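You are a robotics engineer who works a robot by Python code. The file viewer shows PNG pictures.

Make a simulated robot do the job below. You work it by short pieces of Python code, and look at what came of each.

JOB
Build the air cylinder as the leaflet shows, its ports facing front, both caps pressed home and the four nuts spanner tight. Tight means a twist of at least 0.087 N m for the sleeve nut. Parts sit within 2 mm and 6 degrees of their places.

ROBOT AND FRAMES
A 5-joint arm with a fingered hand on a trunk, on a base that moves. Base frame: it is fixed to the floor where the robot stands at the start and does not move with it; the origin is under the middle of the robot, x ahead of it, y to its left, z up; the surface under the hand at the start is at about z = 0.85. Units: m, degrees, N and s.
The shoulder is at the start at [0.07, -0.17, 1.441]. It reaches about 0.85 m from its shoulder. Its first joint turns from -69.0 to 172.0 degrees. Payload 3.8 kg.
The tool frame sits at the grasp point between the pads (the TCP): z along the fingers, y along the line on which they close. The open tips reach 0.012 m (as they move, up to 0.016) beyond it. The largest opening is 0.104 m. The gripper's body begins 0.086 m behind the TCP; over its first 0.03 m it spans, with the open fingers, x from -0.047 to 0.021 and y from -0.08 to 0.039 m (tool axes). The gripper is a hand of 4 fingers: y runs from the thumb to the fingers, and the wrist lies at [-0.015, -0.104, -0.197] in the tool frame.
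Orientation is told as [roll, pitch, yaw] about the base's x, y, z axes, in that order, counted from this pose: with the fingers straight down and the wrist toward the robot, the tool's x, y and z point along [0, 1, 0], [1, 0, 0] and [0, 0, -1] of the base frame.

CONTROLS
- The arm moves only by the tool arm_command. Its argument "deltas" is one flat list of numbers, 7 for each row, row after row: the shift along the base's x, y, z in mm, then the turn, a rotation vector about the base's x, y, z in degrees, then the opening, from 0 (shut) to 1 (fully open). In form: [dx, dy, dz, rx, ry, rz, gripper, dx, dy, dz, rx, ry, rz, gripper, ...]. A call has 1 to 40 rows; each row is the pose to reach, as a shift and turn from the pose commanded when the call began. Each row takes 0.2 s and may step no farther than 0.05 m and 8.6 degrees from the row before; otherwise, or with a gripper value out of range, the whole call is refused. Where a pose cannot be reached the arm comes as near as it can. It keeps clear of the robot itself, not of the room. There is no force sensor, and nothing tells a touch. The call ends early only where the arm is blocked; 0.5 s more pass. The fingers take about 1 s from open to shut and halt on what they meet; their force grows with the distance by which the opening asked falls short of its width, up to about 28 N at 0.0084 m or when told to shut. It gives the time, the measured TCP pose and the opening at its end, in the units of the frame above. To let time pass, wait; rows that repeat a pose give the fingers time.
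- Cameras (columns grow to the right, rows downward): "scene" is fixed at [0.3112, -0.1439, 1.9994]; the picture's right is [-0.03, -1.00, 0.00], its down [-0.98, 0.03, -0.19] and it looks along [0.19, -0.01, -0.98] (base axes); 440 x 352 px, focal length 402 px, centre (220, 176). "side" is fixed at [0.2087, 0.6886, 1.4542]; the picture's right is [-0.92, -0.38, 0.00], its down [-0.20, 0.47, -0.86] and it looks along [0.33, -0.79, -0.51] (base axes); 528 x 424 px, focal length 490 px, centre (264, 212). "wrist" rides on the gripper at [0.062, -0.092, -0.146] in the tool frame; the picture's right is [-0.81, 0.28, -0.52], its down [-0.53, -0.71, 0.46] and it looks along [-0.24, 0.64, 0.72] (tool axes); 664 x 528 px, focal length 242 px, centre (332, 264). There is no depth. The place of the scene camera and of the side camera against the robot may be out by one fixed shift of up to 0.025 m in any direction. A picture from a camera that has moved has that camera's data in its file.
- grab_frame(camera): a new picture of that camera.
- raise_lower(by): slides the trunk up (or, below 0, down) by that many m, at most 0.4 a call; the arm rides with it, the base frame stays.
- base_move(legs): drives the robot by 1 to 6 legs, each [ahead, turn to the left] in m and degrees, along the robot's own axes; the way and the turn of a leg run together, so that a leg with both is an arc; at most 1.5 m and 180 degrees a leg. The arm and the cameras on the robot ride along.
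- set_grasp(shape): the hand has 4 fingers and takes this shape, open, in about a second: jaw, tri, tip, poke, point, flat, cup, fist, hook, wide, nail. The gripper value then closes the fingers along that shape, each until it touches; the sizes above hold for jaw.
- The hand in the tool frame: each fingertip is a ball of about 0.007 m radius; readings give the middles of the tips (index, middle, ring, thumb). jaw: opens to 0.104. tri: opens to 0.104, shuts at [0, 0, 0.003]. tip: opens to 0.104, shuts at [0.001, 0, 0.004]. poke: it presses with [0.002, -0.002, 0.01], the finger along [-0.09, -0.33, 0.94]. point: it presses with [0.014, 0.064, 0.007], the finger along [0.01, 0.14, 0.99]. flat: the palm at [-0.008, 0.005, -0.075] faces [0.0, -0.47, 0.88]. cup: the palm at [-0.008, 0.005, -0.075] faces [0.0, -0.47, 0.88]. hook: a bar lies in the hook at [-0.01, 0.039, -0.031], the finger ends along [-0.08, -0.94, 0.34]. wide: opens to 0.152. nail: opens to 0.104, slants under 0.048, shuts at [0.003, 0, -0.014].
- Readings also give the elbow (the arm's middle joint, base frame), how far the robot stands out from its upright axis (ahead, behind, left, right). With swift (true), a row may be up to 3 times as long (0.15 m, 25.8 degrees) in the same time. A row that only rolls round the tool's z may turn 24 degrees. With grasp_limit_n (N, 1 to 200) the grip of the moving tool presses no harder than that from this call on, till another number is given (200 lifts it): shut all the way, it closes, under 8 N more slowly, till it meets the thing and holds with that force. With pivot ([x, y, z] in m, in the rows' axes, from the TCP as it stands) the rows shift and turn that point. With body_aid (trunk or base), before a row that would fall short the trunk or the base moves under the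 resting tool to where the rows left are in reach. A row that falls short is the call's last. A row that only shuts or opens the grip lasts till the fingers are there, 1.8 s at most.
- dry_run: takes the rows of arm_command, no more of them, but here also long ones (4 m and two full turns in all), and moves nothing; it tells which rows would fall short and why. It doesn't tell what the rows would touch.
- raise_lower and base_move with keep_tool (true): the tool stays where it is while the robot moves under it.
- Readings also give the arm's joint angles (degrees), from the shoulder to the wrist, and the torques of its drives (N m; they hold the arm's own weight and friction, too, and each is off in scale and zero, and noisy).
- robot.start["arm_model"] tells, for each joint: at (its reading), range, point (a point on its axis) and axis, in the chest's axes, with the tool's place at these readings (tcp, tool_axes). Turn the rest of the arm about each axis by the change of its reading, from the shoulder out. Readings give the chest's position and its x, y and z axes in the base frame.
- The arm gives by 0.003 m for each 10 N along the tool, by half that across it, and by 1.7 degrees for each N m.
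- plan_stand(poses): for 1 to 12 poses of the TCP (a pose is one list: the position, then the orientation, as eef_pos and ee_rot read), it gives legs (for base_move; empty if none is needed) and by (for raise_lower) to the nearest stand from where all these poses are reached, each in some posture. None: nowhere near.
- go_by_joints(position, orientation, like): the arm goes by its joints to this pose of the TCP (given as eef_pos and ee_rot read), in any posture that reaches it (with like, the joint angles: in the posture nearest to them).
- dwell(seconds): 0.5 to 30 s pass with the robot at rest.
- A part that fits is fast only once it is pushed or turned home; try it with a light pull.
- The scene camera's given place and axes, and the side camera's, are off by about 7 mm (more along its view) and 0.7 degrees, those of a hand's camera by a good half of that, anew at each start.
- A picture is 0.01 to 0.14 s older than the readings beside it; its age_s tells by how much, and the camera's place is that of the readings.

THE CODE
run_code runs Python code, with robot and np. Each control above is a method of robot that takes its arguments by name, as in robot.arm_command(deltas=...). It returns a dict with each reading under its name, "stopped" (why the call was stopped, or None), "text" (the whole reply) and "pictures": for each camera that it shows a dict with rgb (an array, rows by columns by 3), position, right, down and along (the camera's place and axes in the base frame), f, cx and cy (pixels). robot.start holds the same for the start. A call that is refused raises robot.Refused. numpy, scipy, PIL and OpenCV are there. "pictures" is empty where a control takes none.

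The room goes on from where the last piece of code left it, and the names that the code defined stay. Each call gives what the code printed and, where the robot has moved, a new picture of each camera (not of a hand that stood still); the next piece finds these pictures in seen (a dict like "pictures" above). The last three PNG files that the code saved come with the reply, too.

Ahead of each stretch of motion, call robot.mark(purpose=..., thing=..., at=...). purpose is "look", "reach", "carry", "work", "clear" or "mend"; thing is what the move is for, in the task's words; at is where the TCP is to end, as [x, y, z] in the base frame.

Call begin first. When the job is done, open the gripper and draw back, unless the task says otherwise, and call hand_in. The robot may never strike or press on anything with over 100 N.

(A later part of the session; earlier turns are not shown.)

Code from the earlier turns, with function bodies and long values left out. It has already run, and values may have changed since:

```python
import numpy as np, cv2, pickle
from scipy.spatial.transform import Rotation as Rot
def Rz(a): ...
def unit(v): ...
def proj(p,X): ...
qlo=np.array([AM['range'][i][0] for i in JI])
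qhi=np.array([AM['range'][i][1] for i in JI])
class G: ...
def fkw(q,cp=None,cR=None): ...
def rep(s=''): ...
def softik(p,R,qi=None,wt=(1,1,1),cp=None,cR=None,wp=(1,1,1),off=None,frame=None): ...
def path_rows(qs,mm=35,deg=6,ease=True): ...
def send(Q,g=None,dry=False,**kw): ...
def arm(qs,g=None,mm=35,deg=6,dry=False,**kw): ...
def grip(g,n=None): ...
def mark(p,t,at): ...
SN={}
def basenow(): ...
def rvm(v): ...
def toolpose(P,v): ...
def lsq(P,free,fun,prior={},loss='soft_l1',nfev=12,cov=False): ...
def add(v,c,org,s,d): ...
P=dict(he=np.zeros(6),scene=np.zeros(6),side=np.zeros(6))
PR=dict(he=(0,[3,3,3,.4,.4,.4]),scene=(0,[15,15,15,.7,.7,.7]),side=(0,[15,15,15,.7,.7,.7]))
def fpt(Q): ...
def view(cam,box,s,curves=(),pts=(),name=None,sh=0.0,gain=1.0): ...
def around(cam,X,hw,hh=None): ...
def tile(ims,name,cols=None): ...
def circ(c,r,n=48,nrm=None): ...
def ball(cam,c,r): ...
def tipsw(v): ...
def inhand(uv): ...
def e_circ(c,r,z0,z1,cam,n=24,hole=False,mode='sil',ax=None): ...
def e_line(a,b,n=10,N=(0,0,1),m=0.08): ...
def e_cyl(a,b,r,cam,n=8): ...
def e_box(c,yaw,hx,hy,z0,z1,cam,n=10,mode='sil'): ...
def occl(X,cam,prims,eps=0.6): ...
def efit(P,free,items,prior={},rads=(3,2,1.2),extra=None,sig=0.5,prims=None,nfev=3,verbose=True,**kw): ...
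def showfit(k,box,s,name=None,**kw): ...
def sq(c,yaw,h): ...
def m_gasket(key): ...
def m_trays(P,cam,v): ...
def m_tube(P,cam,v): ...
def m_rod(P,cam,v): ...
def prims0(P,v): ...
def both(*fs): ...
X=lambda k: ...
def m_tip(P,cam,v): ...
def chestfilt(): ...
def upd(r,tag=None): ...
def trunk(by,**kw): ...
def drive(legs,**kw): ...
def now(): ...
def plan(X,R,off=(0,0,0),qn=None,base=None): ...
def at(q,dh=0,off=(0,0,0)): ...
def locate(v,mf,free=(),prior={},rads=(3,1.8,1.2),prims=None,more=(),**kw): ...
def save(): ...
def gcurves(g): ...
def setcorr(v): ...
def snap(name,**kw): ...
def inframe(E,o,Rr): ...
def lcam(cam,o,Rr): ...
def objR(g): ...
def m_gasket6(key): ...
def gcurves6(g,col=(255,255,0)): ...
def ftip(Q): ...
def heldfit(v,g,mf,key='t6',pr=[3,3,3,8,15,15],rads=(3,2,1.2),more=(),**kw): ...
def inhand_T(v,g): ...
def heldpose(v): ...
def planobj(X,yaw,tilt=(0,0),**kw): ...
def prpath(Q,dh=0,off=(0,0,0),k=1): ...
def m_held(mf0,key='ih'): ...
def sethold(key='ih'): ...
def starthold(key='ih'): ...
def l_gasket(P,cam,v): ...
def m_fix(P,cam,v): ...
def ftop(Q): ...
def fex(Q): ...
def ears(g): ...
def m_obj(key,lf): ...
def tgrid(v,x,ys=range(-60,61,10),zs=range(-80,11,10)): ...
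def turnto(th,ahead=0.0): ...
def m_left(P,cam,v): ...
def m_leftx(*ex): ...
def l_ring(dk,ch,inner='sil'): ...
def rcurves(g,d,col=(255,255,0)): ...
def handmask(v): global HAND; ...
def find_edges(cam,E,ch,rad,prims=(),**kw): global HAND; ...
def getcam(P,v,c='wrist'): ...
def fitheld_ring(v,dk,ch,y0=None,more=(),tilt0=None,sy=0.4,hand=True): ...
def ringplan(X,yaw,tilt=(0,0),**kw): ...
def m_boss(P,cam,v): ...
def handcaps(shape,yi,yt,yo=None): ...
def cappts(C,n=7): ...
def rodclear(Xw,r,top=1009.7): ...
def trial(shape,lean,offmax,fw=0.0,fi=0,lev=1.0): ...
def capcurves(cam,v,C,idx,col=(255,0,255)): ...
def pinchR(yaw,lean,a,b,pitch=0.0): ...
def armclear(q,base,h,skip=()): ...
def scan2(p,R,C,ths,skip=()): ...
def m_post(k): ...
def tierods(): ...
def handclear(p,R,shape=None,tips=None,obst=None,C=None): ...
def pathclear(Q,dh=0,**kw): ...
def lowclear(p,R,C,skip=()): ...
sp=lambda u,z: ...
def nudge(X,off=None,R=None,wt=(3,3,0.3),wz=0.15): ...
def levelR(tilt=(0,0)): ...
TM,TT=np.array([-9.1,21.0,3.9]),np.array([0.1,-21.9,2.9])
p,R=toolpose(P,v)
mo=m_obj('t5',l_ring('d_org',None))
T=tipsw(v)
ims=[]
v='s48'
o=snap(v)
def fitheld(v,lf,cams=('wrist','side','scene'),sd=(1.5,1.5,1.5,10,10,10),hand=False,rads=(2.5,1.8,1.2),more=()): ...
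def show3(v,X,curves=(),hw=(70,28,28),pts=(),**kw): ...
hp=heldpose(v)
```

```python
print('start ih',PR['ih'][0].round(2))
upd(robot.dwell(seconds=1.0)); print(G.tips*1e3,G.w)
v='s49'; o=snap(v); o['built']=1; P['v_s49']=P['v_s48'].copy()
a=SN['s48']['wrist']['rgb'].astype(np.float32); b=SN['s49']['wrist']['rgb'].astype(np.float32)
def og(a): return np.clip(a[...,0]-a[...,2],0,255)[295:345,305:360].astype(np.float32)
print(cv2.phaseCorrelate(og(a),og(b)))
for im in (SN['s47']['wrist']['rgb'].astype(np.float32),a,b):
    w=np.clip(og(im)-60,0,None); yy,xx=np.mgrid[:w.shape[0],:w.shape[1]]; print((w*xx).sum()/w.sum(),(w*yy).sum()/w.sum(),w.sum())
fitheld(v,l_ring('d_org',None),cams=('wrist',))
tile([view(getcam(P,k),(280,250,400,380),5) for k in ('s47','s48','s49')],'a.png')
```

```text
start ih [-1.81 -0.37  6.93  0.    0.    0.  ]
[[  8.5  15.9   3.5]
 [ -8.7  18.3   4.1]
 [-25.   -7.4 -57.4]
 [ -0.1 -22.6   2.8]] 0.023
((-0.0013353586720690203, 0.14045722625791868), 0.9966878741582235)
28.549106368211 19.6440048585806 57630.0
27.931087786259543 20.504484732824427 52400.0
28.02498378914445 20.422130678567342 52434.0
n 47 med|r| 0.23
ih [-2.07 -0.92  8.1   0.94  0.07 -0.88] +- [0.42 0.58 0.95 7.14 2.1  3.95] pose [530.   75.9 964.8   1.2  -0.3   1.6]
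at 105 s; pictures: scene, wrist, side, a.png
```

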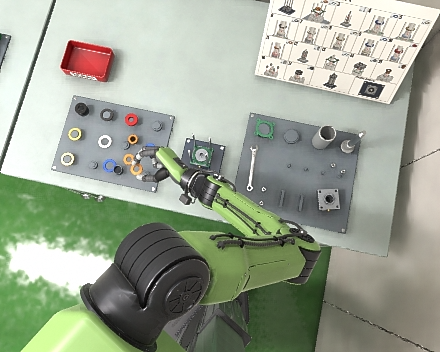

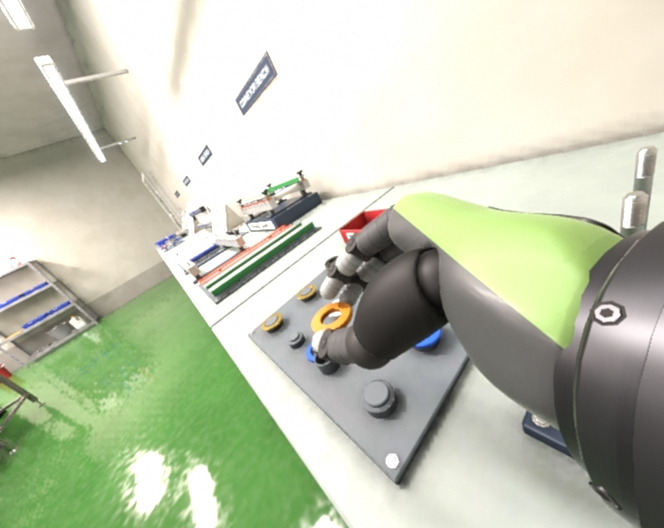

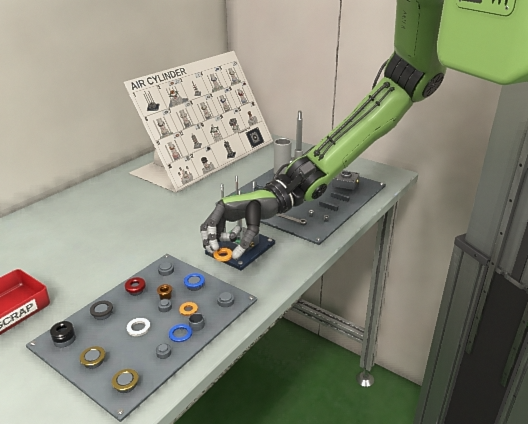

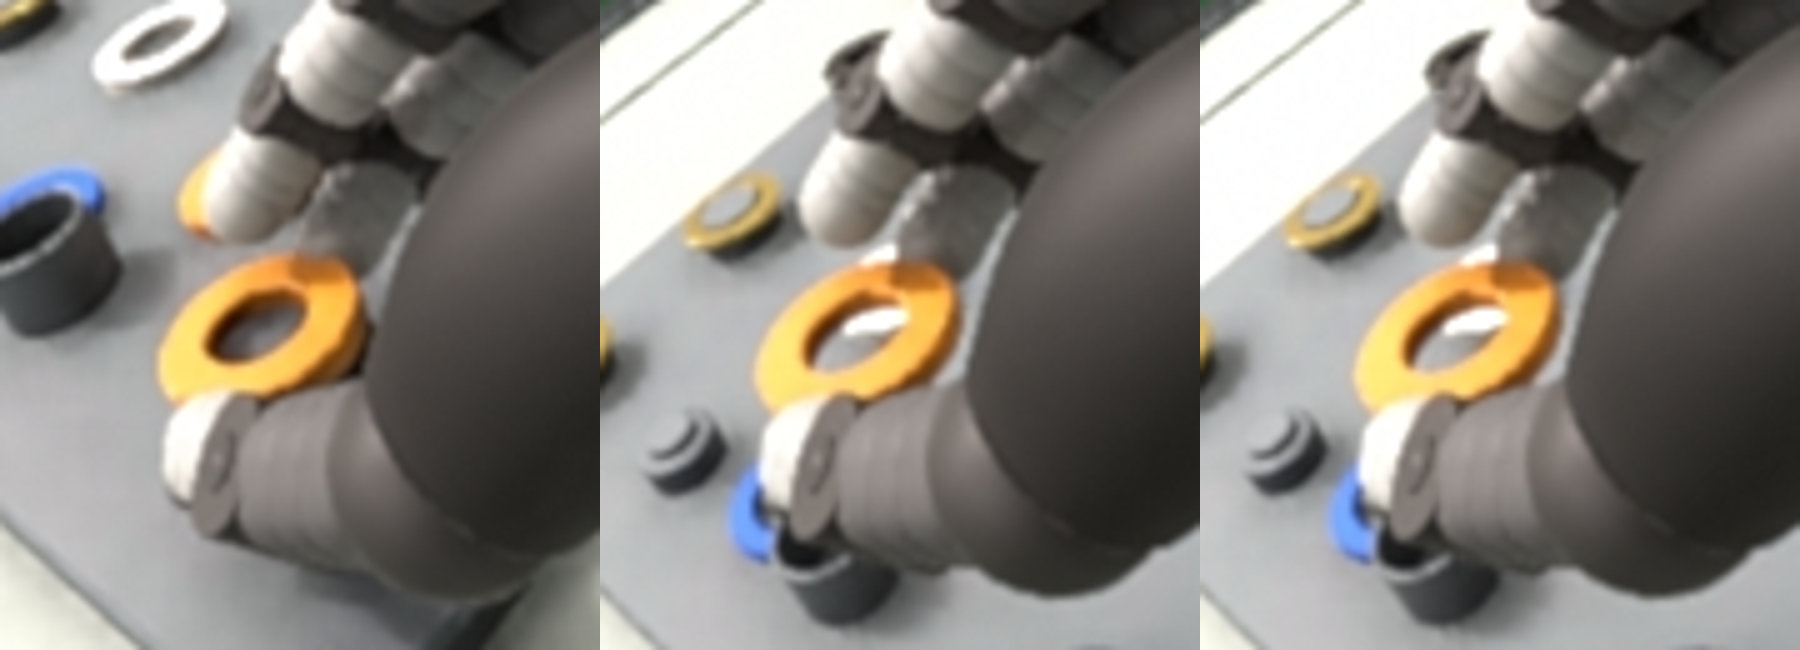

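```python
v='s49'
fitheld(v,l_ring('d_org',None),more=[('s48','wrist'),('s48','side'),('s48','scene')])
Ch=handcaps('tri',15.9,-22.3,18.8)
p,R=toolpose(P,v)
def capcurves(c,p,R,C):
    o=[]
    for a,b,r in C:
        A=p+R@a*1e-3;B=p+R@b*1e-3; o+=[ball(c,A,r*1e-3),ball(c,B,r*1e-3),(np.array([A,B]),(255,255,0))]
    return o
ims=[]
for cn,h in (('side',55),('scene',42)):
    c=getcam(P,v,cn); ims.append(view(c,around(c,p+R@[0,0,-0.04],h),450/h,curves=capcurves(c,p,R,Ch[:16]),gain=1.5))
tile(ims,'a.png')
fx=np.array(P['fx'][:2])
def ringR(yaw,tilt=(0,0)):
    n=G.hR[:,2]; y=unit(np.array([0,1.,0])-n*n[1]); A=np.array([y,np.cross(n,y),n]).T
    return rvm(np.array([*tilt,0.]))@Rz(yaw)@A.T
print('yaw now',np.degrees(np.arctan2(R[1,1],R[0,1])))
X,r=cappts(Ch)
def cageclear(Rt,d,Ro=16):
    Xw=(X-G.ho*1e3)@Rt.T+np.r_[fx+d,903]
    rods=np.array(sq(P['fx'],P['fx'][2],22.45)); D=np.linalg.norm(Xw[:,None,:2]-rods[None],axis=2)-2.75; D=np.hypot(np.maximum(D,0),np.maximum(Xw[:,2:3]-1009.7,0))-r[:,None]
    return D.min(0),np.linalg.norm(rods-(fx+d),axis=1).min()-2.75-Ro,D.argmin(0)//7
for yaw in range(22,50,3):
    Rt=ringR(yaw); best=max(((min(cageclear(Rt,np.array([a,b]))[0].min(),cageclear(Rt,np.array([a,b]))[1]),a,b) for a in np.arange(-8,9,1.) for b in np.arange(-10,5,1.)))
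    print(yaw,np.round(best,1),[np.round(x,1) for x in cageclear(Rt,np.array(best[1:]))],'centred',cageclear(Rt,np.zeros(2))[0].round(1))
```

```text
n 302 med|r| 0.26
ih [-2.   -1.07  8.    0.95 -0.29 -1.3 ] +- [0.07 0.08 0.11 3.24 1.06 1.93] pose [529.9  75.8 964.9   1.3  -0.6   1.1]
yaw now 11.232060159533628
22 [ 5.7  8.  -4. ] [array([ 5.7, 32.7,  5.9, 10.6]), np.float64(5.9), array([0, 9, 9, 7])] centred [ 5.9 25.8 -2.5  3.7]
25 [ 5.8  7.  -4. ] [array([ 5.8, 33.2,  5.8, 10.3]), np.float64(6.3), array([0, 0, 9, 7])] centred [ 4.8 25.1 -1.6  3.4]
28 [ 5.7  6.  -5. ] [array([ 6.7, 32.2,  5.7, 10.8]), np.float64(5.8), array([0, 0, 9, 7])] centred [ 3.7 24.4 -0.6  3.3]
31 [ 5.8  6.  -5. ] [array([ 6.1, 31.5,  6.5, 11.2]), np.float64(5.8), array([0, 0, 9, 7])] centred [ 2.8 23.7  0.3  3.5]
34 [ 5.7  4.  -6. ] [array([ 6.6, 29.8,  5.7, 10.9]), np.float64(5.8), array([1, 0, 9, 7])] centred [ 1.8 23.   1.1  3.9]
37 [ 5.6  3.  -6. ] [array([ 5.6, 28.3,  5.8, 10.5]), np.float64(6.3), array([1, 0, 9, 7])] centred [ 0.4 22.3  1.9  4.6]
40 [ 5.8  1.  -8. ] [array([ 7. , 27.3,  6. , 10.6]), np.float64(5.8), array([3, 0, 9, 7])] centred [-0.9 21.6  2.7  5.5]
43 [  5.9  -2.  -10. ] [array([ 6.7, 25.9,  5.9,  9.9]), np.float64(6.4), array([4, 0, 9, 7])] centred [-2.4 20.9  3.6  6.6]
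46 [  5.1  -1.  -10. ] [array([ 5.1, 25.9,  7.8, 10.7]), np.float64(5.7), array([4, 0, 9, 7])] centred [-3.9 20.1  4.6  7.9]
49 [  3.9   1.  -10. ] [array([ 3.9, 26.5, 10.5, 12.8]), np.float64(4.3), array([4, 0, 9, 7])] centred [-5.6 19.4  5.6  9.2]
at 105 s; pictures: a.png
```

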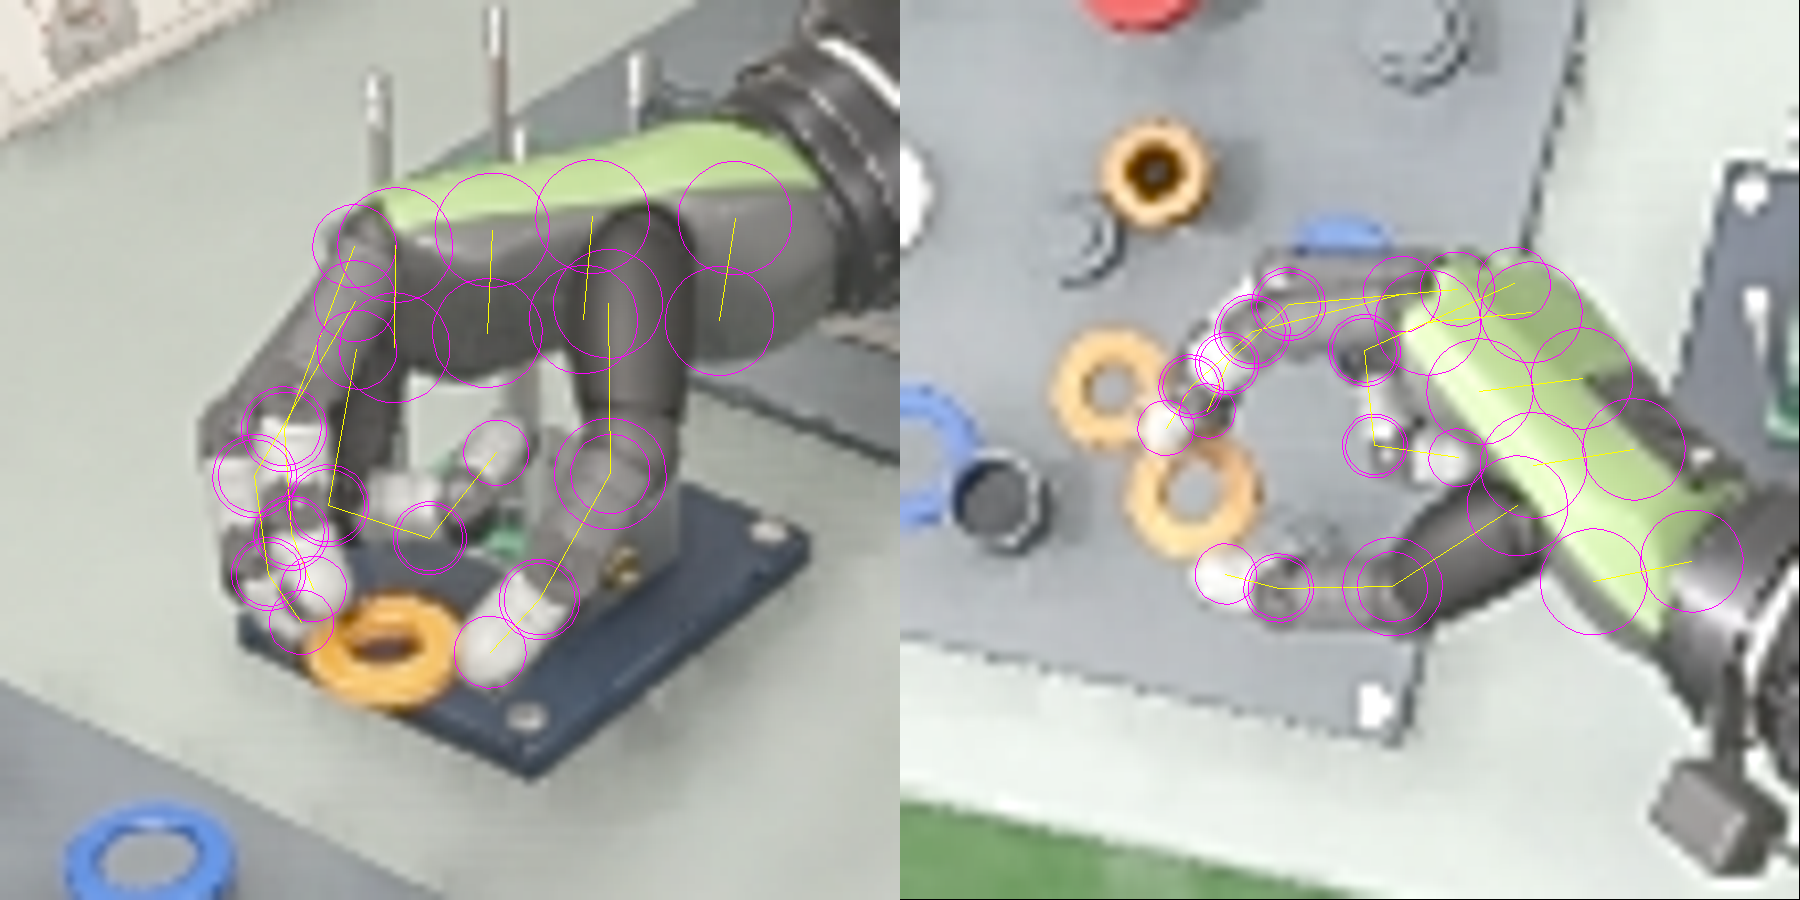

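```python
for yaw in (28,31,34,37):
    for z in (1030,903):
        try:
            dh,q=plan(np.r_[fx+[4,-6],z]*1e-3,ringR(yaw),G.ho); print(yaw,z,round(G.hc+dh,4),q.round(1),armclear(q,basenow(),G.hc+dh,skip=('cage',)), lowclear(at(q,dh),G.dR@fkw(q)[1],Ch))
        except Exception as e: print(yaw,z,e)
print(G.q,qlo,qhi)
```

```text
28 1030 no IK
28 903 1.3754 [-39.6  50.6  62.3  63.7 100.6] (42, 'wrist', 'table') [(4.8, 'block', 9), (28.2, 'plate', 7)]
31 1030 no IK
31 903 1.3622 [-40.8  53.1  63.7  64.9 101.3] (42, 'wrist', 'table') [(4.8, 'block', 9), (28.2, 'plate', 7)]
34 1030 1.4763 [-41.9  55.6  64.8  66.2 102. ] (117, 'fore', 'tube') [(129.8, 'block', 7), (155.2, 'plate', 7)]
34 903 1.3493 [-41.9  55.6  64.8  66.2 102. ] (42, 'wrist', 'table') [(4.8, 'block', 9), (28.2, 'plate', 7)]
37 1030 1.4639 [-42.9  58.1  65.8  67.7 102.5] (116, 'fore', 'tube') [(129.9, 'block', 7), (155.2, 'plate', 7)]
37 903 1.3369 [-42.9  58.1  65.8  67.7 102.5] (42, 'wrist', 'table') [(4.8, 'block', 9), (28.2, 'plate', 7)]
[-35.9111  27.6012  91.3602  22.5009  86.2973] [ -66.  -23.    2. -115. -172.] [170. 147. 144. 115. 172.]
at 105 s; pictures: none, as the robot has not moved
```

```python
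exec('''
def levelway(Xs,Rref,q=None,off=None,wt=(3,3,0.02)):
    """joint waypoints that keep the tool's tilt and leave its yaw free"""
    q=G.q if q is None else q; off=G.ho if off is None else off; out=[]
    for X in Xs:
        Rc=G.dR@fkw(q)[1]
        for it in range(3):
            a=Rot.from_matrix(Rc@Rref.T).as_euler('zyx',degrees=True)[0]
            q=softik(np.array(X)*1e-3-G.dp,G.dR.T@Rz(a)@Rref,qi=q,wt=wt,off=off); Rc=G.dR@fkw(q)[1]
        out.append(q)
    return out
def heldat(q,dh=0):
    R=G.dR@fkw(q)[1]; n=R@G.hR[:,2]
    return np.r_[at(q,dh,G.ho)*1e3,np.degrees(np.arccos(np.clip(n[2],-1,1))),np.degrees(np.arctan2(R[1,1],R[0,1]))]
''',globals())
dh,qF=plan(np.r_[fx+[3.7,-6],1030]*1e-3,ringR(35),G.ho); print(dh)
W=levelway([(531,62,1005),(545,15,1032),(565,-45,1034)],ringR(11))
Q=path_rows(W+[qF],mm=25,deg=5)
for q in Q: print(heldat(q).round(1),handclear(at(q),G.dR@fkw(q)[1],C=Ch),armclear(q,basenow(),G.hc))
```

```text
0.0006433795006444143
[530.7  73.5 974.2   0.9  12.7] ((25.3, 1, 14), 963.6) (15, 'wrist', 'cage')
[530.3  68.7 994.2   0.2  16.4] ((17.7, 1, 14), 983.3) (11, 'wrist', 'cage')
[ 533.    55.2 1009.5    0.3   21.3] ((9.3, 1, 14), 999.0) (11, 'wrist', 'cage')
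[ 538.3   37.1 1019.9    0.6   26.2] ((15.6, 1, 14), 1009.5) (15, 'wrist', 'cage')
[ 544.2   17.8 1030.5    0.1   31. ] ((23.7, 2, 15), 1019.8) (24, 'wrist', 'cage')
[ 552.1   -4.3 1035.8    0.3   34.2] ((28.2, 1, 6), 1025.0) (32, 'wrist', 'cage')
[ 560.4  -27.1 1035.6    0.2   35.8] ((24.0, 0, 7), 1024.9) (43, 'wrist', 'cage')
[ 566.1  -50.5 1033.3    0.1   36.1] ((14.5, 0, 7), 1022.5) (57, 'wrist', 'cage')
[ 572.9  -73.6 1031.1    0.3   35.8] ((14.1, 3, 7), 1020.1) (75, 'wrist', 'cage')
[ 580.3  -92.8 1029.9    0.2   35.3] ((12.3, 3, 7), 1019.0) (91, 'wrist', 'cage')
[ 584.  -101.8 1029.4    0.    35. ] ((15.7, 2, 9), 1018.6) (99, 'wrist', 'cage')
at 105 s; pictures: none, as the robot has not moved
```

```python
W=levelway([(526,68,1008),(538,22,1036),(562,-42,1036)],ringR(11))
Q=path_rows(W+[qF],mm=25,deg=5)
hc_,ac_=pathclear(Q,C=Ch)
if hc_>10 and ac_>10:
    mark('carry','bumper',at(qF)); send(Q); rep(); print(G.tips*1e3)
    v='s50'; o=snap(v); o['built']=1
    locate(v,both(m_leftx(),m_trays,m_fix)); setcorr(v)
    fitheld(v,l_ring('d_org',None))
    hp=heldpose(v); p,R=toolpose(P,v)
    rods=[(np.array([[*e,890],[*e,1009.7]])*1e-3,(255,0,0)) for e in sq(P['fx'],P['fx'][2],22.45)]
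    show3(v,hp,rcurves(hp,P['d_org'],(0,255,255))+rods,hw=(100,40,35))
```

```text
hand (12.8, 3, 7) low 963.5 arm (16, 'wrist', 'cage')
 t108.2 p [ 0.5873 -0.1074  1.0353] rpy [ 62.7 -12.4  35.1] w0.0227 h1.4716 base [ 0.1116  0.0035 47.4   ] | meas-model mm [ 0.8 -0.6 -0.4] deg [-0.   0.2  0. ]
[[  8.5  15.9   3.5]
 [ -8.7  18.3   4.1]
 [-25.   -7.4 -57.4]
 [ -0.1 -22.6   2.8]]
n 339 med|r| 0.26
s50 [-0.55  0.77 -0.61  0.13  0.01 -0.08] +- [0.12 0.26 0.33 0.04 0.05 0.03]
corr mm [ 0.16  0.07 -0.44] deg [ 0.11  0.27 -0.09]
n 147 med|r| 0.19
ih [-2.33 -0.59  8.54  3.59 -0.26 -2.89] +- [0.1  0.12 0.16 3.55 1.23 2.17] pose [ 583.5 -101.  1029.3   28.2   -0.3   -0.2]
at 108 s; pictures: scene, wrist, side, a.png
```

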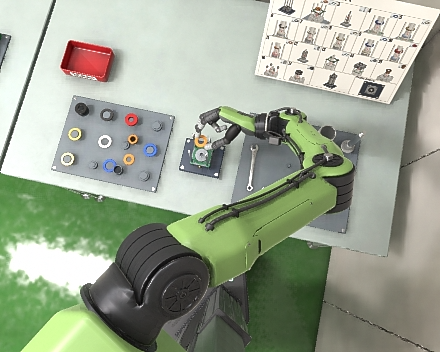

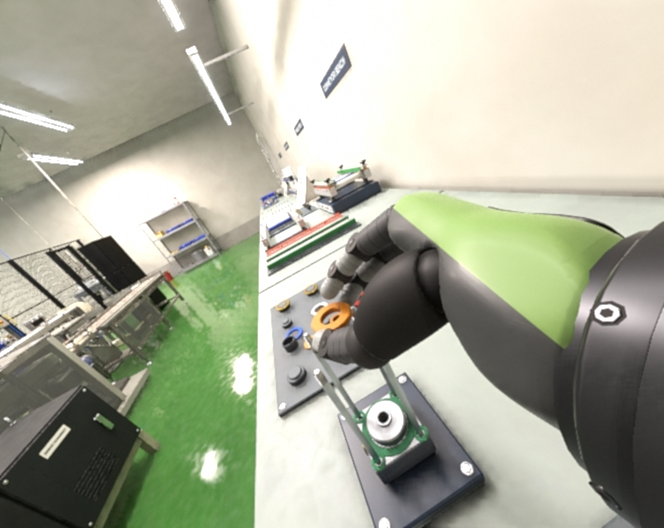

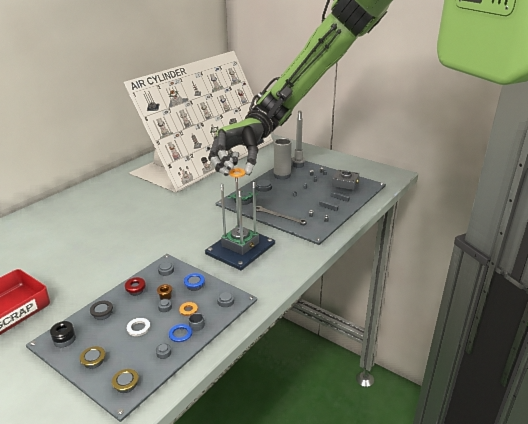

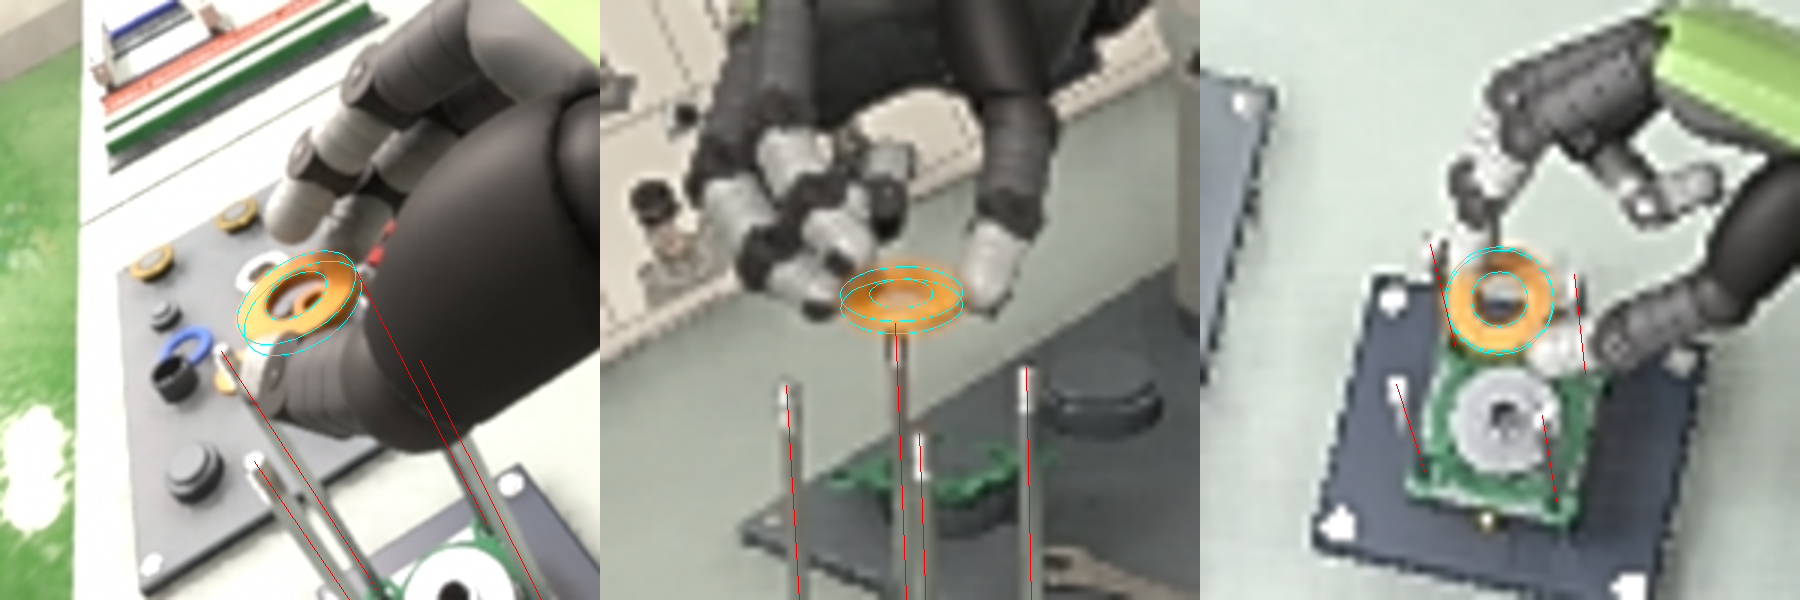

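```python
p,R=now(); hp=heldpose('s50'); 
print(cageclear(R,hp[:2]-fx))
dz=(908-hp[2])*1e-3
print(lowclear(p+[0,0,dz],R,Ch),armclear(G.q,basenow(),G.hc+dz,skip=('cage',)))
if cageclear(R,hp[:2]-fx)[0].min()>4:
    mark('carry','bumper',p+[0,0,dz]); trunk(dz); rep(); print(G.tips*1e3)
    v='s51'; o=snap(v); o['built']=1
    locate(v,both(m_leftx(),m_trays,m_fix)); setcorr(v)
    fitheld(v,l_ring('d_org',None))
    hp=heldpose(v); p,R=toolpose(P,v)
    boss=[(circ(np.array(P['boss'][:3])*1e-3,r*1e-3),(255,0,0)) for r in (5.2,7.5)]
    show3(v,hp,rcurves(hp,P['d_org'],(0,255,255))+boss,hw=(70,30,30))
```

```text
(array([ 6.1266, 28.698 ,  5.0324, 10.0885]), np.float64(6.888534918548686), array([1, 0, 9, 7]))
[(10.3, 'block', 9), (33.4, 'plate', 7)] (47, 'wrist', 'table')
 t110.1 p [ 0.587  -0.1066  0.9144] rpy [ 62.7 -12.5  34.7] w0.0227 h1.3503 base [ 0.1116  0.0035 47.4   ] | meas-model mm [0.5 0.2 0. ] deg [ 0.   0.2 -0.4]
[[  8.5  15.9   3.5]
 [ -8.7  18.3   4.1]
 [-25.   -7.4 -57.4]
 [ -0.1 -22.6   2.8]]
n 359 med|r| 0.22
s51 [ 0.65 -0.81 -0.1   0.05  0.09  0.  ] +- [0.05 0.08 0.21 0.04 0.04 0.03]
corr mm [ 0.92 -0.06  0.25] deg [ 0.05  0.28 -0.3 ]
n 126 med|r| 0.20
ih [-2.39 -0.44  8.33  6.55  1.52 -5.28] +- [0.11 0.14 0.19 3.05 1.18 1.94] pose [ 584.5 -101.2  908.8   32.     0.9   -0.2]
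at 110 s; pictures: scene, wrist, side, a.png
```

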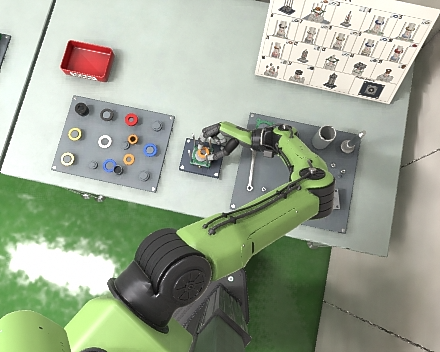

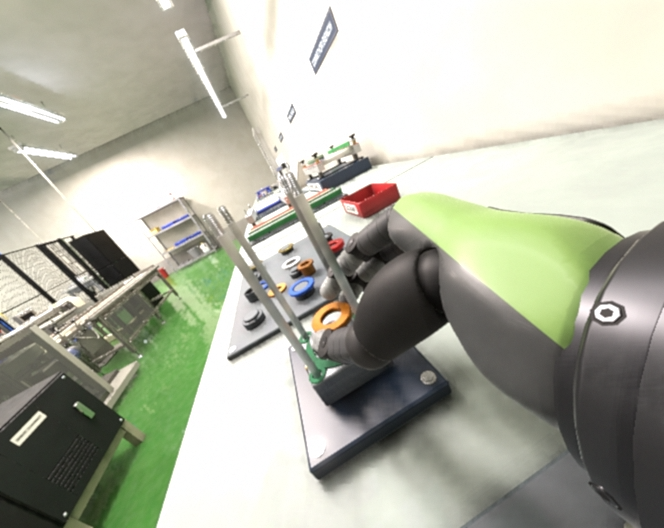

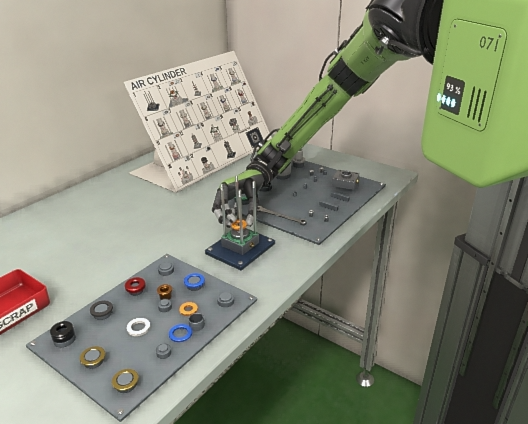

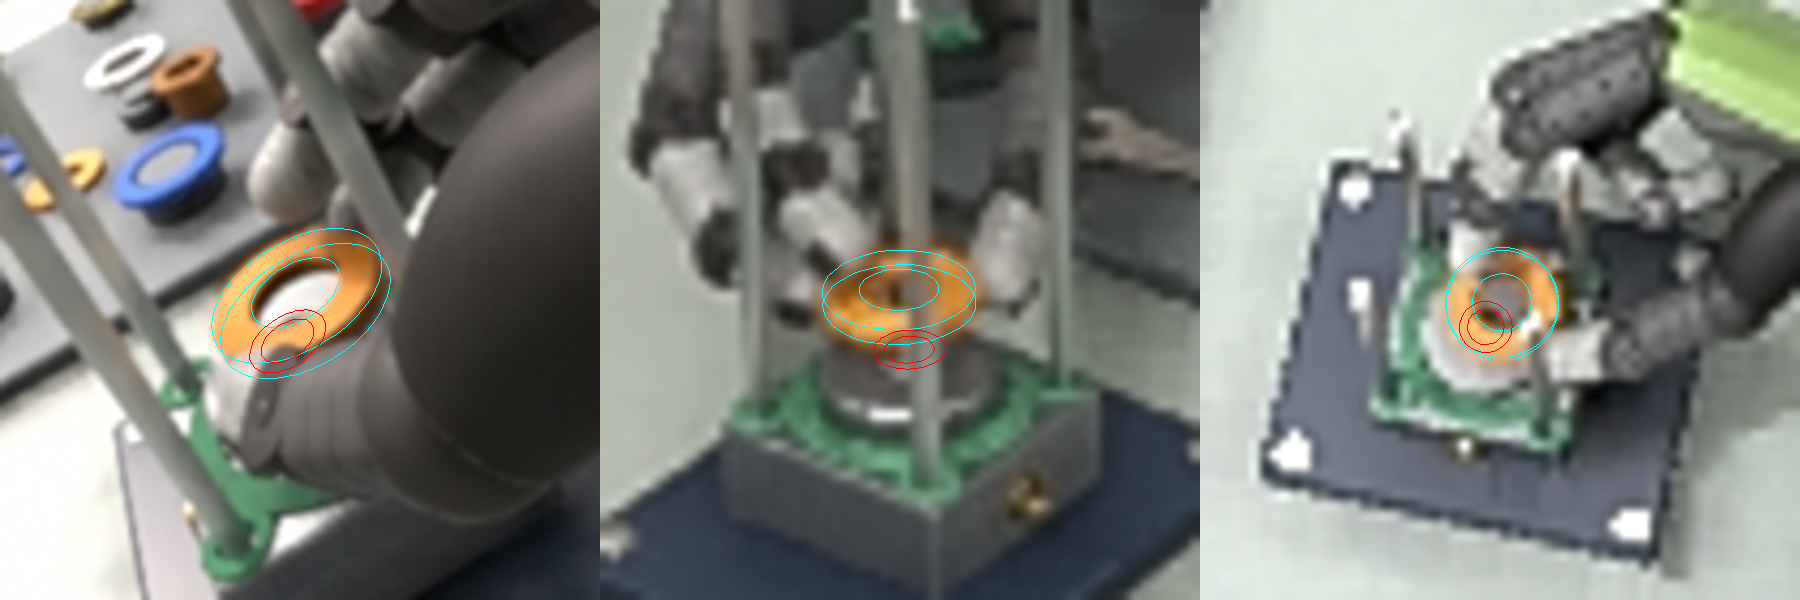

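```python
tgt=np.r_[580.15,-95.9,904.5]
dh,q=nudge(tgt,R=levelR()); Rn=G.dR@fkw(q)[1]; print(dh,cageclear(Rn,tgt[:2]-fx),heldat(q,dh))
mark('carry','bumper',at(q,dh)); arm(q,mm=4,deg=2); trunk(dh); rep(); print(G.tips*1e3)
v='s52'; o=snap(v); o['built']=1
locate(v,both(m_leftx(),m_trays,m_fix)); setcorr(v)
fitheld(v,l_ring('d_org',None),sd=(.6,.6,.6,5,5,5))
hp=heldpose(v); p,R=toolpose(P,v)
show3(v,hp,rcurves(hp,P['d_org'],(0,255,255))+boss,hw=(50,22,22))
c=getcam(P,v); view(c,around(c,hp[:3]*1e-3,45),10,name='b.png')
```

```text
nudge: turn [0.01 0.   0.63] dz -0.6 miss [0.   0.02]
-0.0036510661254712806 (array([ 1.7494, 22.5171,  0.7821,  4.0628]), np.float64(12.843983518284617), array([3, 0, 9, 7])) [580.1506 -95.8789 904.5      0.      35.5216]
 t112.0 p [ 0.5835 -0.1004  0.9089] rpy [ 62.3 -12.1  35.6] w0.0230 h1.3467 base [ 0.1116  0.0035 47.4   ] | meas-model mm [ 1.3  0.9 -1.3] deg [ 0.3  0.1 -0.2]
[[  8.5  15.9   3.5]
 [ -9.   19.6   4.1]
 [-25.   -7.4 -57.4]
 [ -0.8 -21.2   3. ]]
n 320 med|r| 0.28
s52 [ 0.02 -0.63 -0.19  0.01 -0.02 -0.08] +- [0.05 0.09 0.2  0.04 0.04 0.03]
corr mm [ 0.48  0.41 -0.56] deg [ 0.35  0.07 -0.28]
n 134 med|r| 0.32
ih [-2.2  -0.2   8.32  7.11  0.36 -4.74] +- [0.11 0.13 0.19 4.34 1.27 2.3 ] pose [579.9 -95.2 903.9  32.7  -1.1  -0.4]
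at 112 s; pictures: scene, wrist, side, a.png, b.png
```

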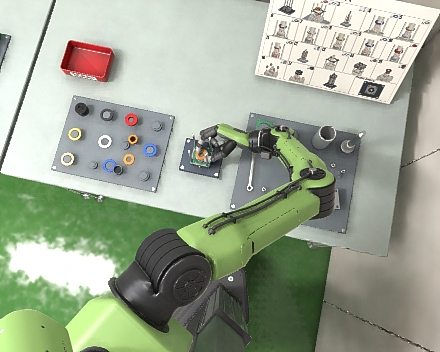

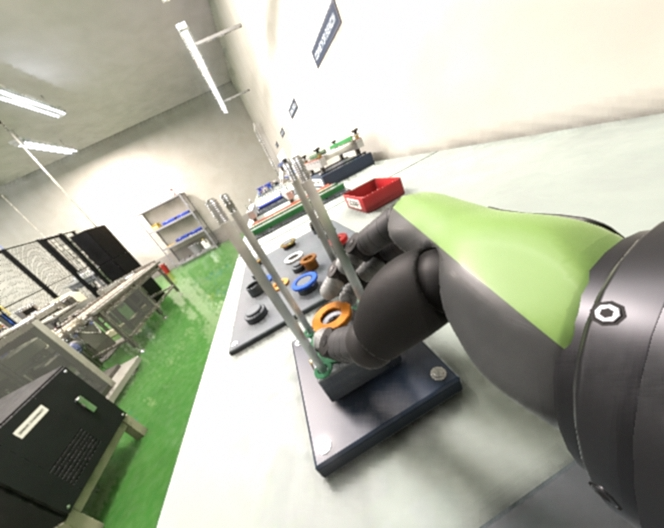

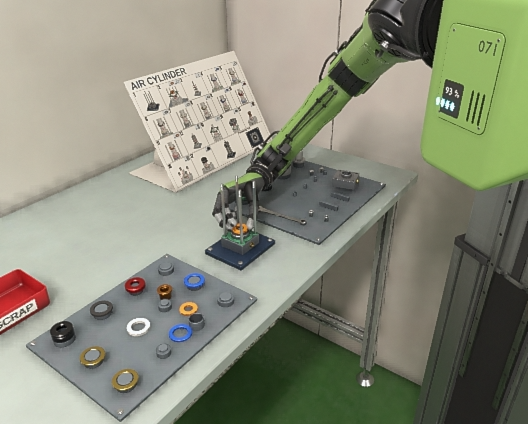

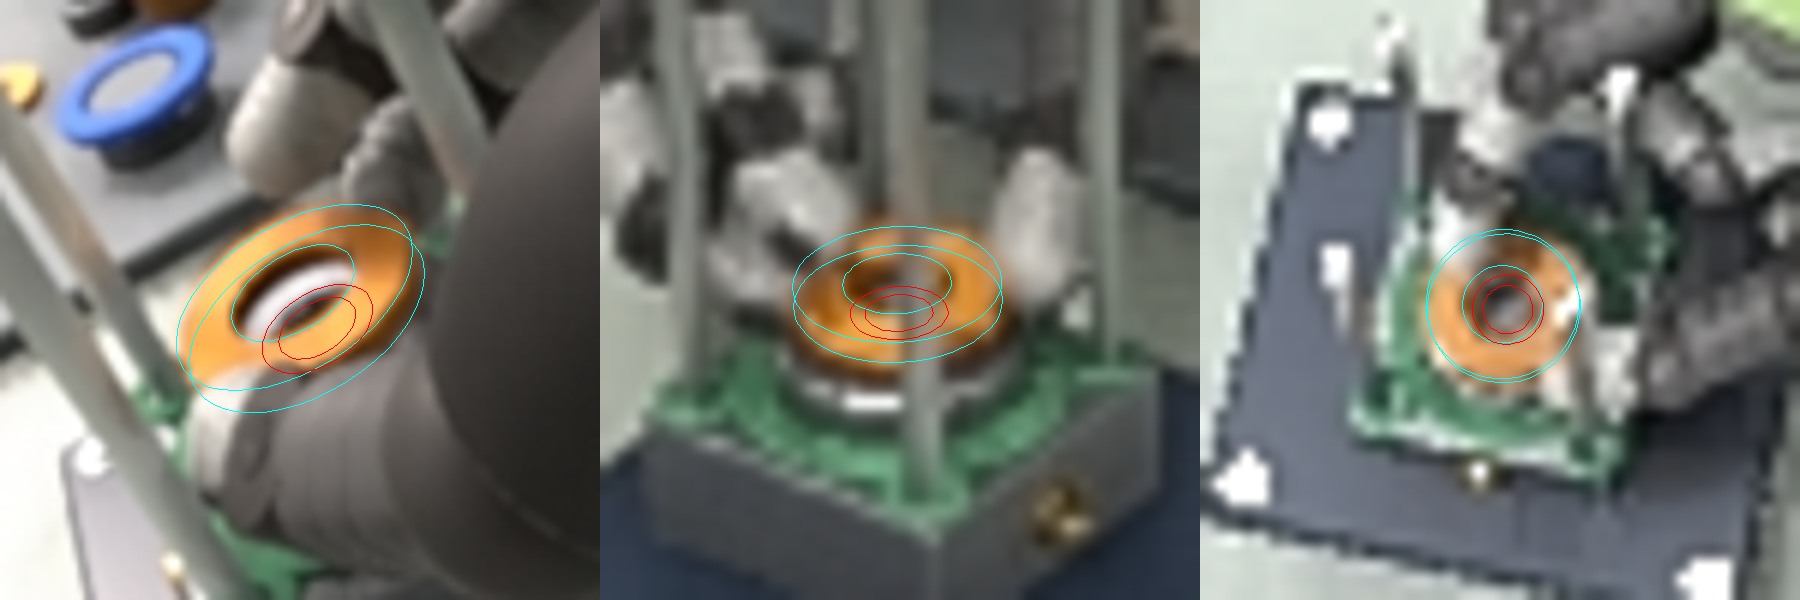

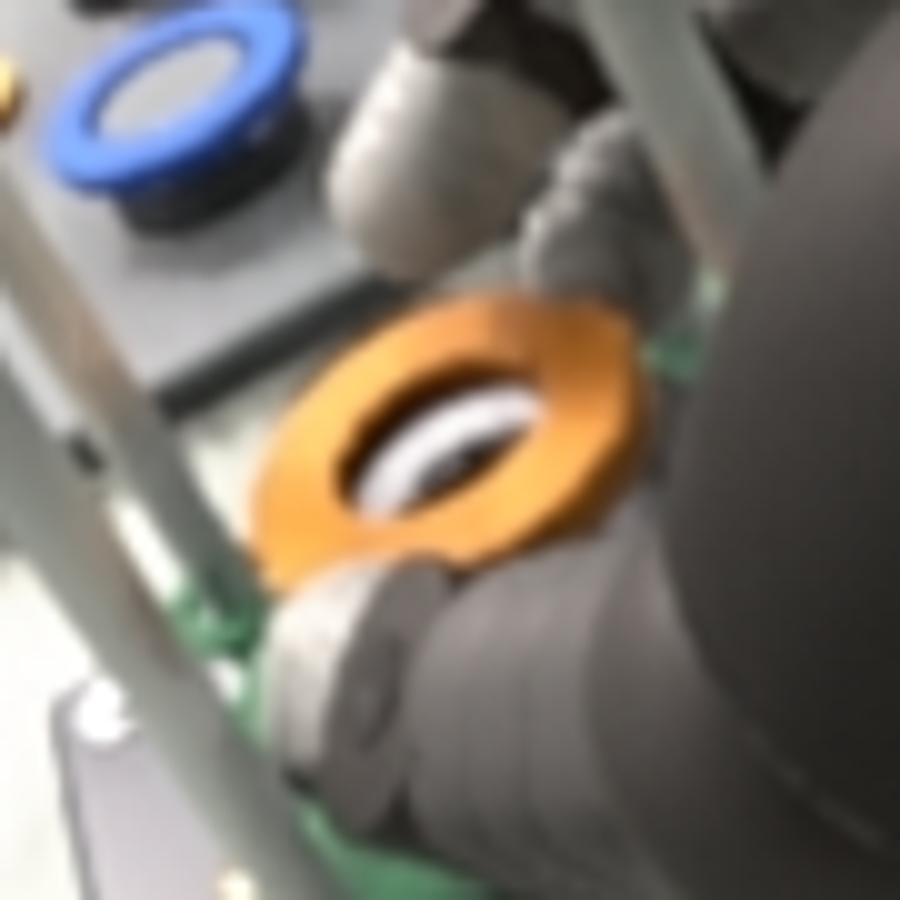

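```python
tgt=np.r_[580.25,-96.1,902.7]
q=softik(tgt*1e-3-G.dp,G.dR.T@now()[1],wt=(1,1,0.3),wp=(10,10,10),off=G.ho); print(heldat(q))
mark('carry','bumper',at(q)); send([q]); rep(); print(G.tips*1e3)
v='s53'; o=snap(v); o['built']=1
locate(v,both(m_leftx(),m_trays,m_fix)); setcorr(v)
fitheld(v,l_ring('d_org',None),sd=(.6,.6,.6,5,5,5))
hp=heldpose(v)
if np.linalg.norm(hp[:2]-[580.15,-95.9])<0.7:
    mark('clear','bumper',now()[0]); grip(0.31); print(G.tips*1e3)
    v='s54'; o=snap(v); o['built']=1; P['v_'+v]=P['v_s53'].copy()
    locate(v,both(m_leftx(),m_trays,m_fix))
    P['t5']=np.r_[580.15,-95.9,899,0,0]; mo=m_obj('t5',l_ring('d_org',None))
    efit(P,['t5'],[(v,'wrist',mo),(v,'side',mo),(v,'scene',mo)],prior=dict(t5=(P['t5'].copy(),[2,2,3,10,10])),hand=False,rads=(4,2.5,1.5)); print(P['t5']); hp=P['t5']
show3(v,hp,rcurves(hp,P['d_org'],(0,255,255))+boss,hw=(50,22,22))
c=getcam(P,v); view(c,around(c,hp[:3]*1e-3,45),10,name='b.png')
```

```text
[580.2708 -96.0513 902.7386   1.1697  35.2066]
 t112.5 p [ 0.5845 -0.1024  0.9094] rpy [ 62.2 -12.   35.4] w0.0230 h1.3467 base [ 0.1116  0.0035 47.4   ] | meas-model mm [ 1.9 -0.2  0.4] deg [ 0.2  0.1 -0.1]
[[  8.5  15.9   3.5]
 [ -9.   19.6   4.1]
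 [-25.   -7.4 -57.4]
 [ -0.8 -21.2   3. ]]
n 327 med|r| 0.22
s53 [-0.91  0.29  0.17  0.07 -0.04  0.01] +- [0.05 0.08 0.2  0.04 0.04 0.03]
corr mm [0.2  0.31 0.43] deg [ 0.28  0.01 -0.13]
n 134 med|r| 0.29
ih [-2.34  0.    8.58  6.5   0.49 -4.7 ] +- [0.11 0.13 0.19 4.34 1.26 2.24] pose [580.1 -95.9 903.5  32.   -0.8  -0.5]
[[  9.1  19.9   3. ]
 [ -8.8  22.5   5.1]
 [-25.   -7.4 -57.4]
 [ -1.3 -23.    2. ]]
n 336 med|r| 0.28
s54 [ 0.02  0.1   0.33  0.16 -0.01 -0.05] +- [0.05 0.08 0.2  0.04 0.04 0.03]
n 151 med|r| 0.50
[580.0818 -95.1106 899.4635  -6.6013  -2.9686]
at 114 s; pictures: scene, wrist, side, a.png, b.png
```

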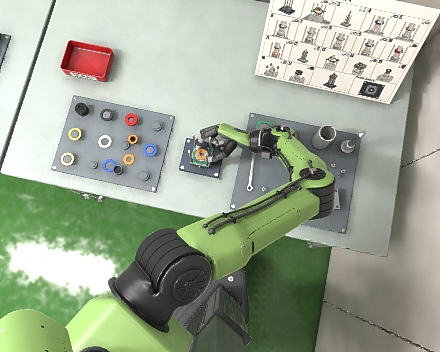

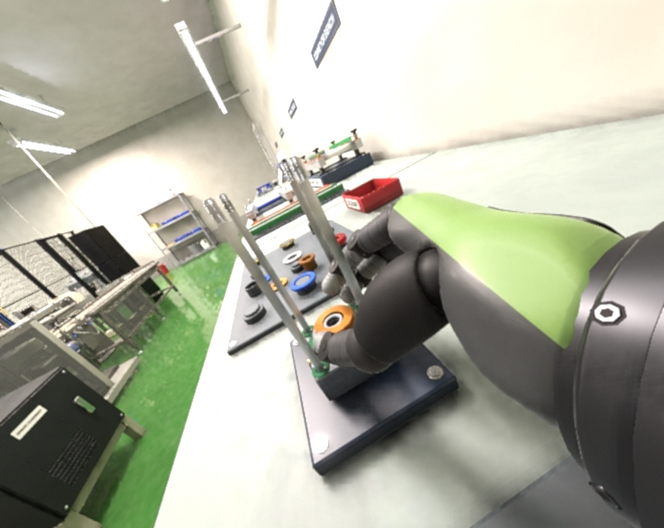

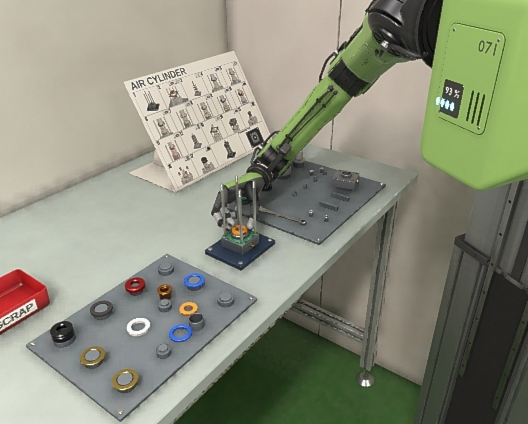

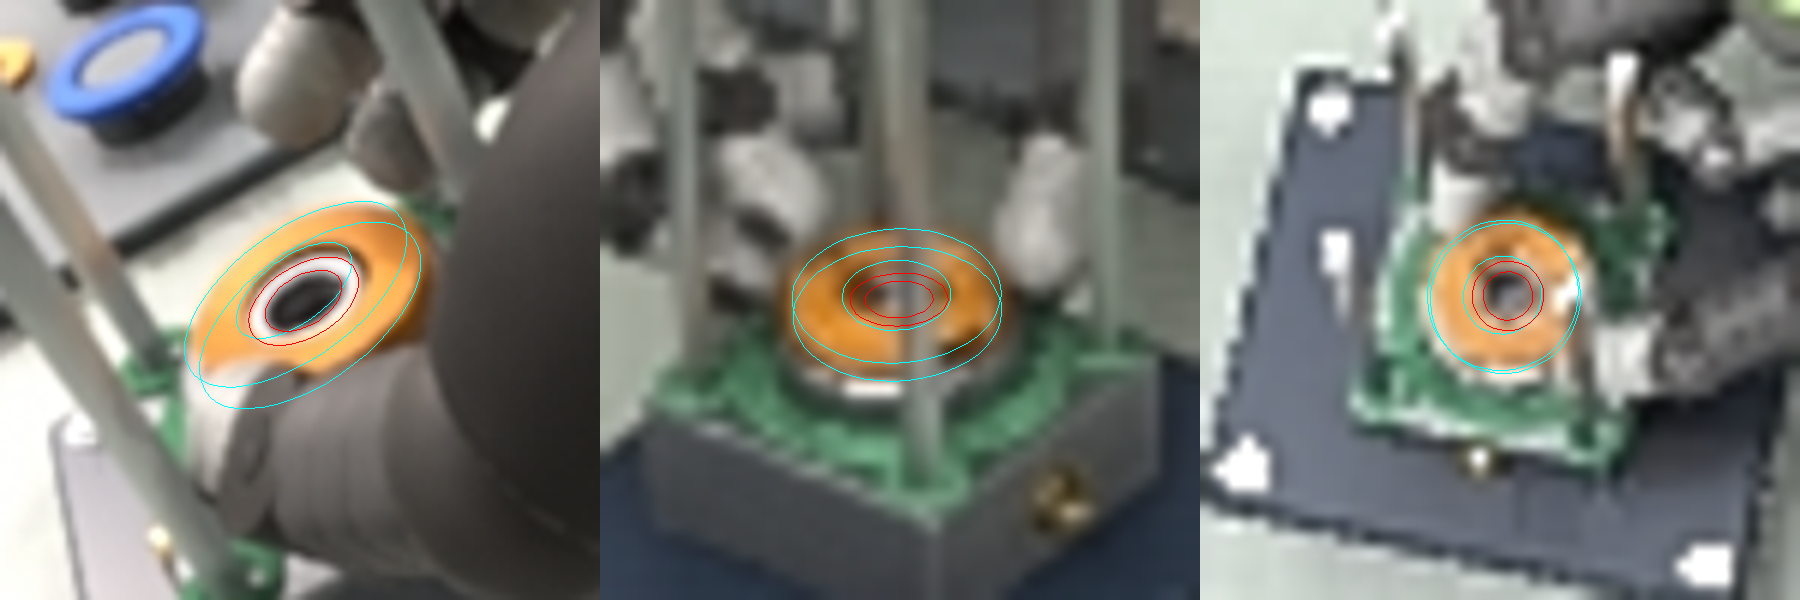

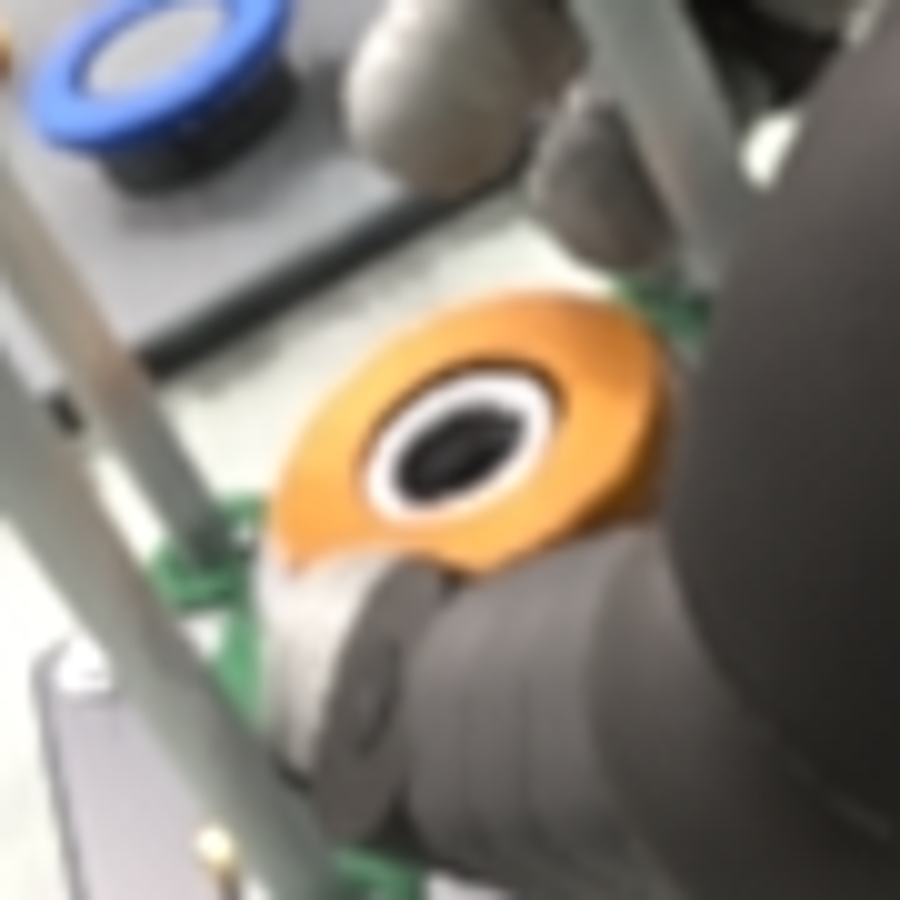

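```python
v='s54'
P['t5']=np.r_[580.15,-95.9,897.9,0,0]; mo=m_obj('t5',l_ring('d_org',None,'far'))
efit(P,['t5'],[(v,'wrist',mo),(v,'side',mo),(v,'scene',mo)],prior=dict(t5=(P['t5'].copy(),[2,2,3,10,10])),hand=False,rads=(1.8,1.2)); print(P['t5']); setcorr(v)
L=[]
for k in SN:
    if 'wrist' not in SN[k]: continue
    c=getcam(P,k); X=np.array([0.5965,-0.5225,0.89]); u=proj(c,X); d=(X-c['position'])@c['along']
    if d>0 and 20<u[0]<644 and 20<u[1]<508: L.append((round(d,3),k,u.round()))
L.sort(key=lambda x:x[0]); print(L[:12])
ims=[]
for d,k,u in L[:8]:
    c=getcam(P,k); h=0.045*242/d; ims.append(view(c,around(c,X,h),220/h))
tile(ims,'a.png',4)
c=getcam(P,v,'side'); view(c,around(c,np.array([0.5965,-0.5225,0.93]),30,45),12,name='b.png',sh=0.8)
```

```text
n 118 med|r| 0.37
[580.8725 -95.7501 898.5344  -0.854   -1.8264]
corr mm [ 1.   -0.24  0.05] deg [ 0.31  0.07 -0.17]
[(np.float64(0.21), 's3', array([171., 491.])), (np.float64(0.299), 's2', array([197., 378.])), (np.float64(0.383), 's40', array([610., 340.])), (np.float64(0.384), 's39', array([610., 340.])), (np.float64(0.401), 's38', array([590., 344.])), (np.float64(0.408), 's0', array([362., 216.])), (np.float64(0.408), 's1', array([362., 216.])), (np.float64(0.408), 's41', array([582., 345.])), (np.float64(0.412), 's37', array([567., 382.])), (np.float64(0.439), 's36', array([519., 418.]))]
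at 114 s; pictures: a.png, b.png
```

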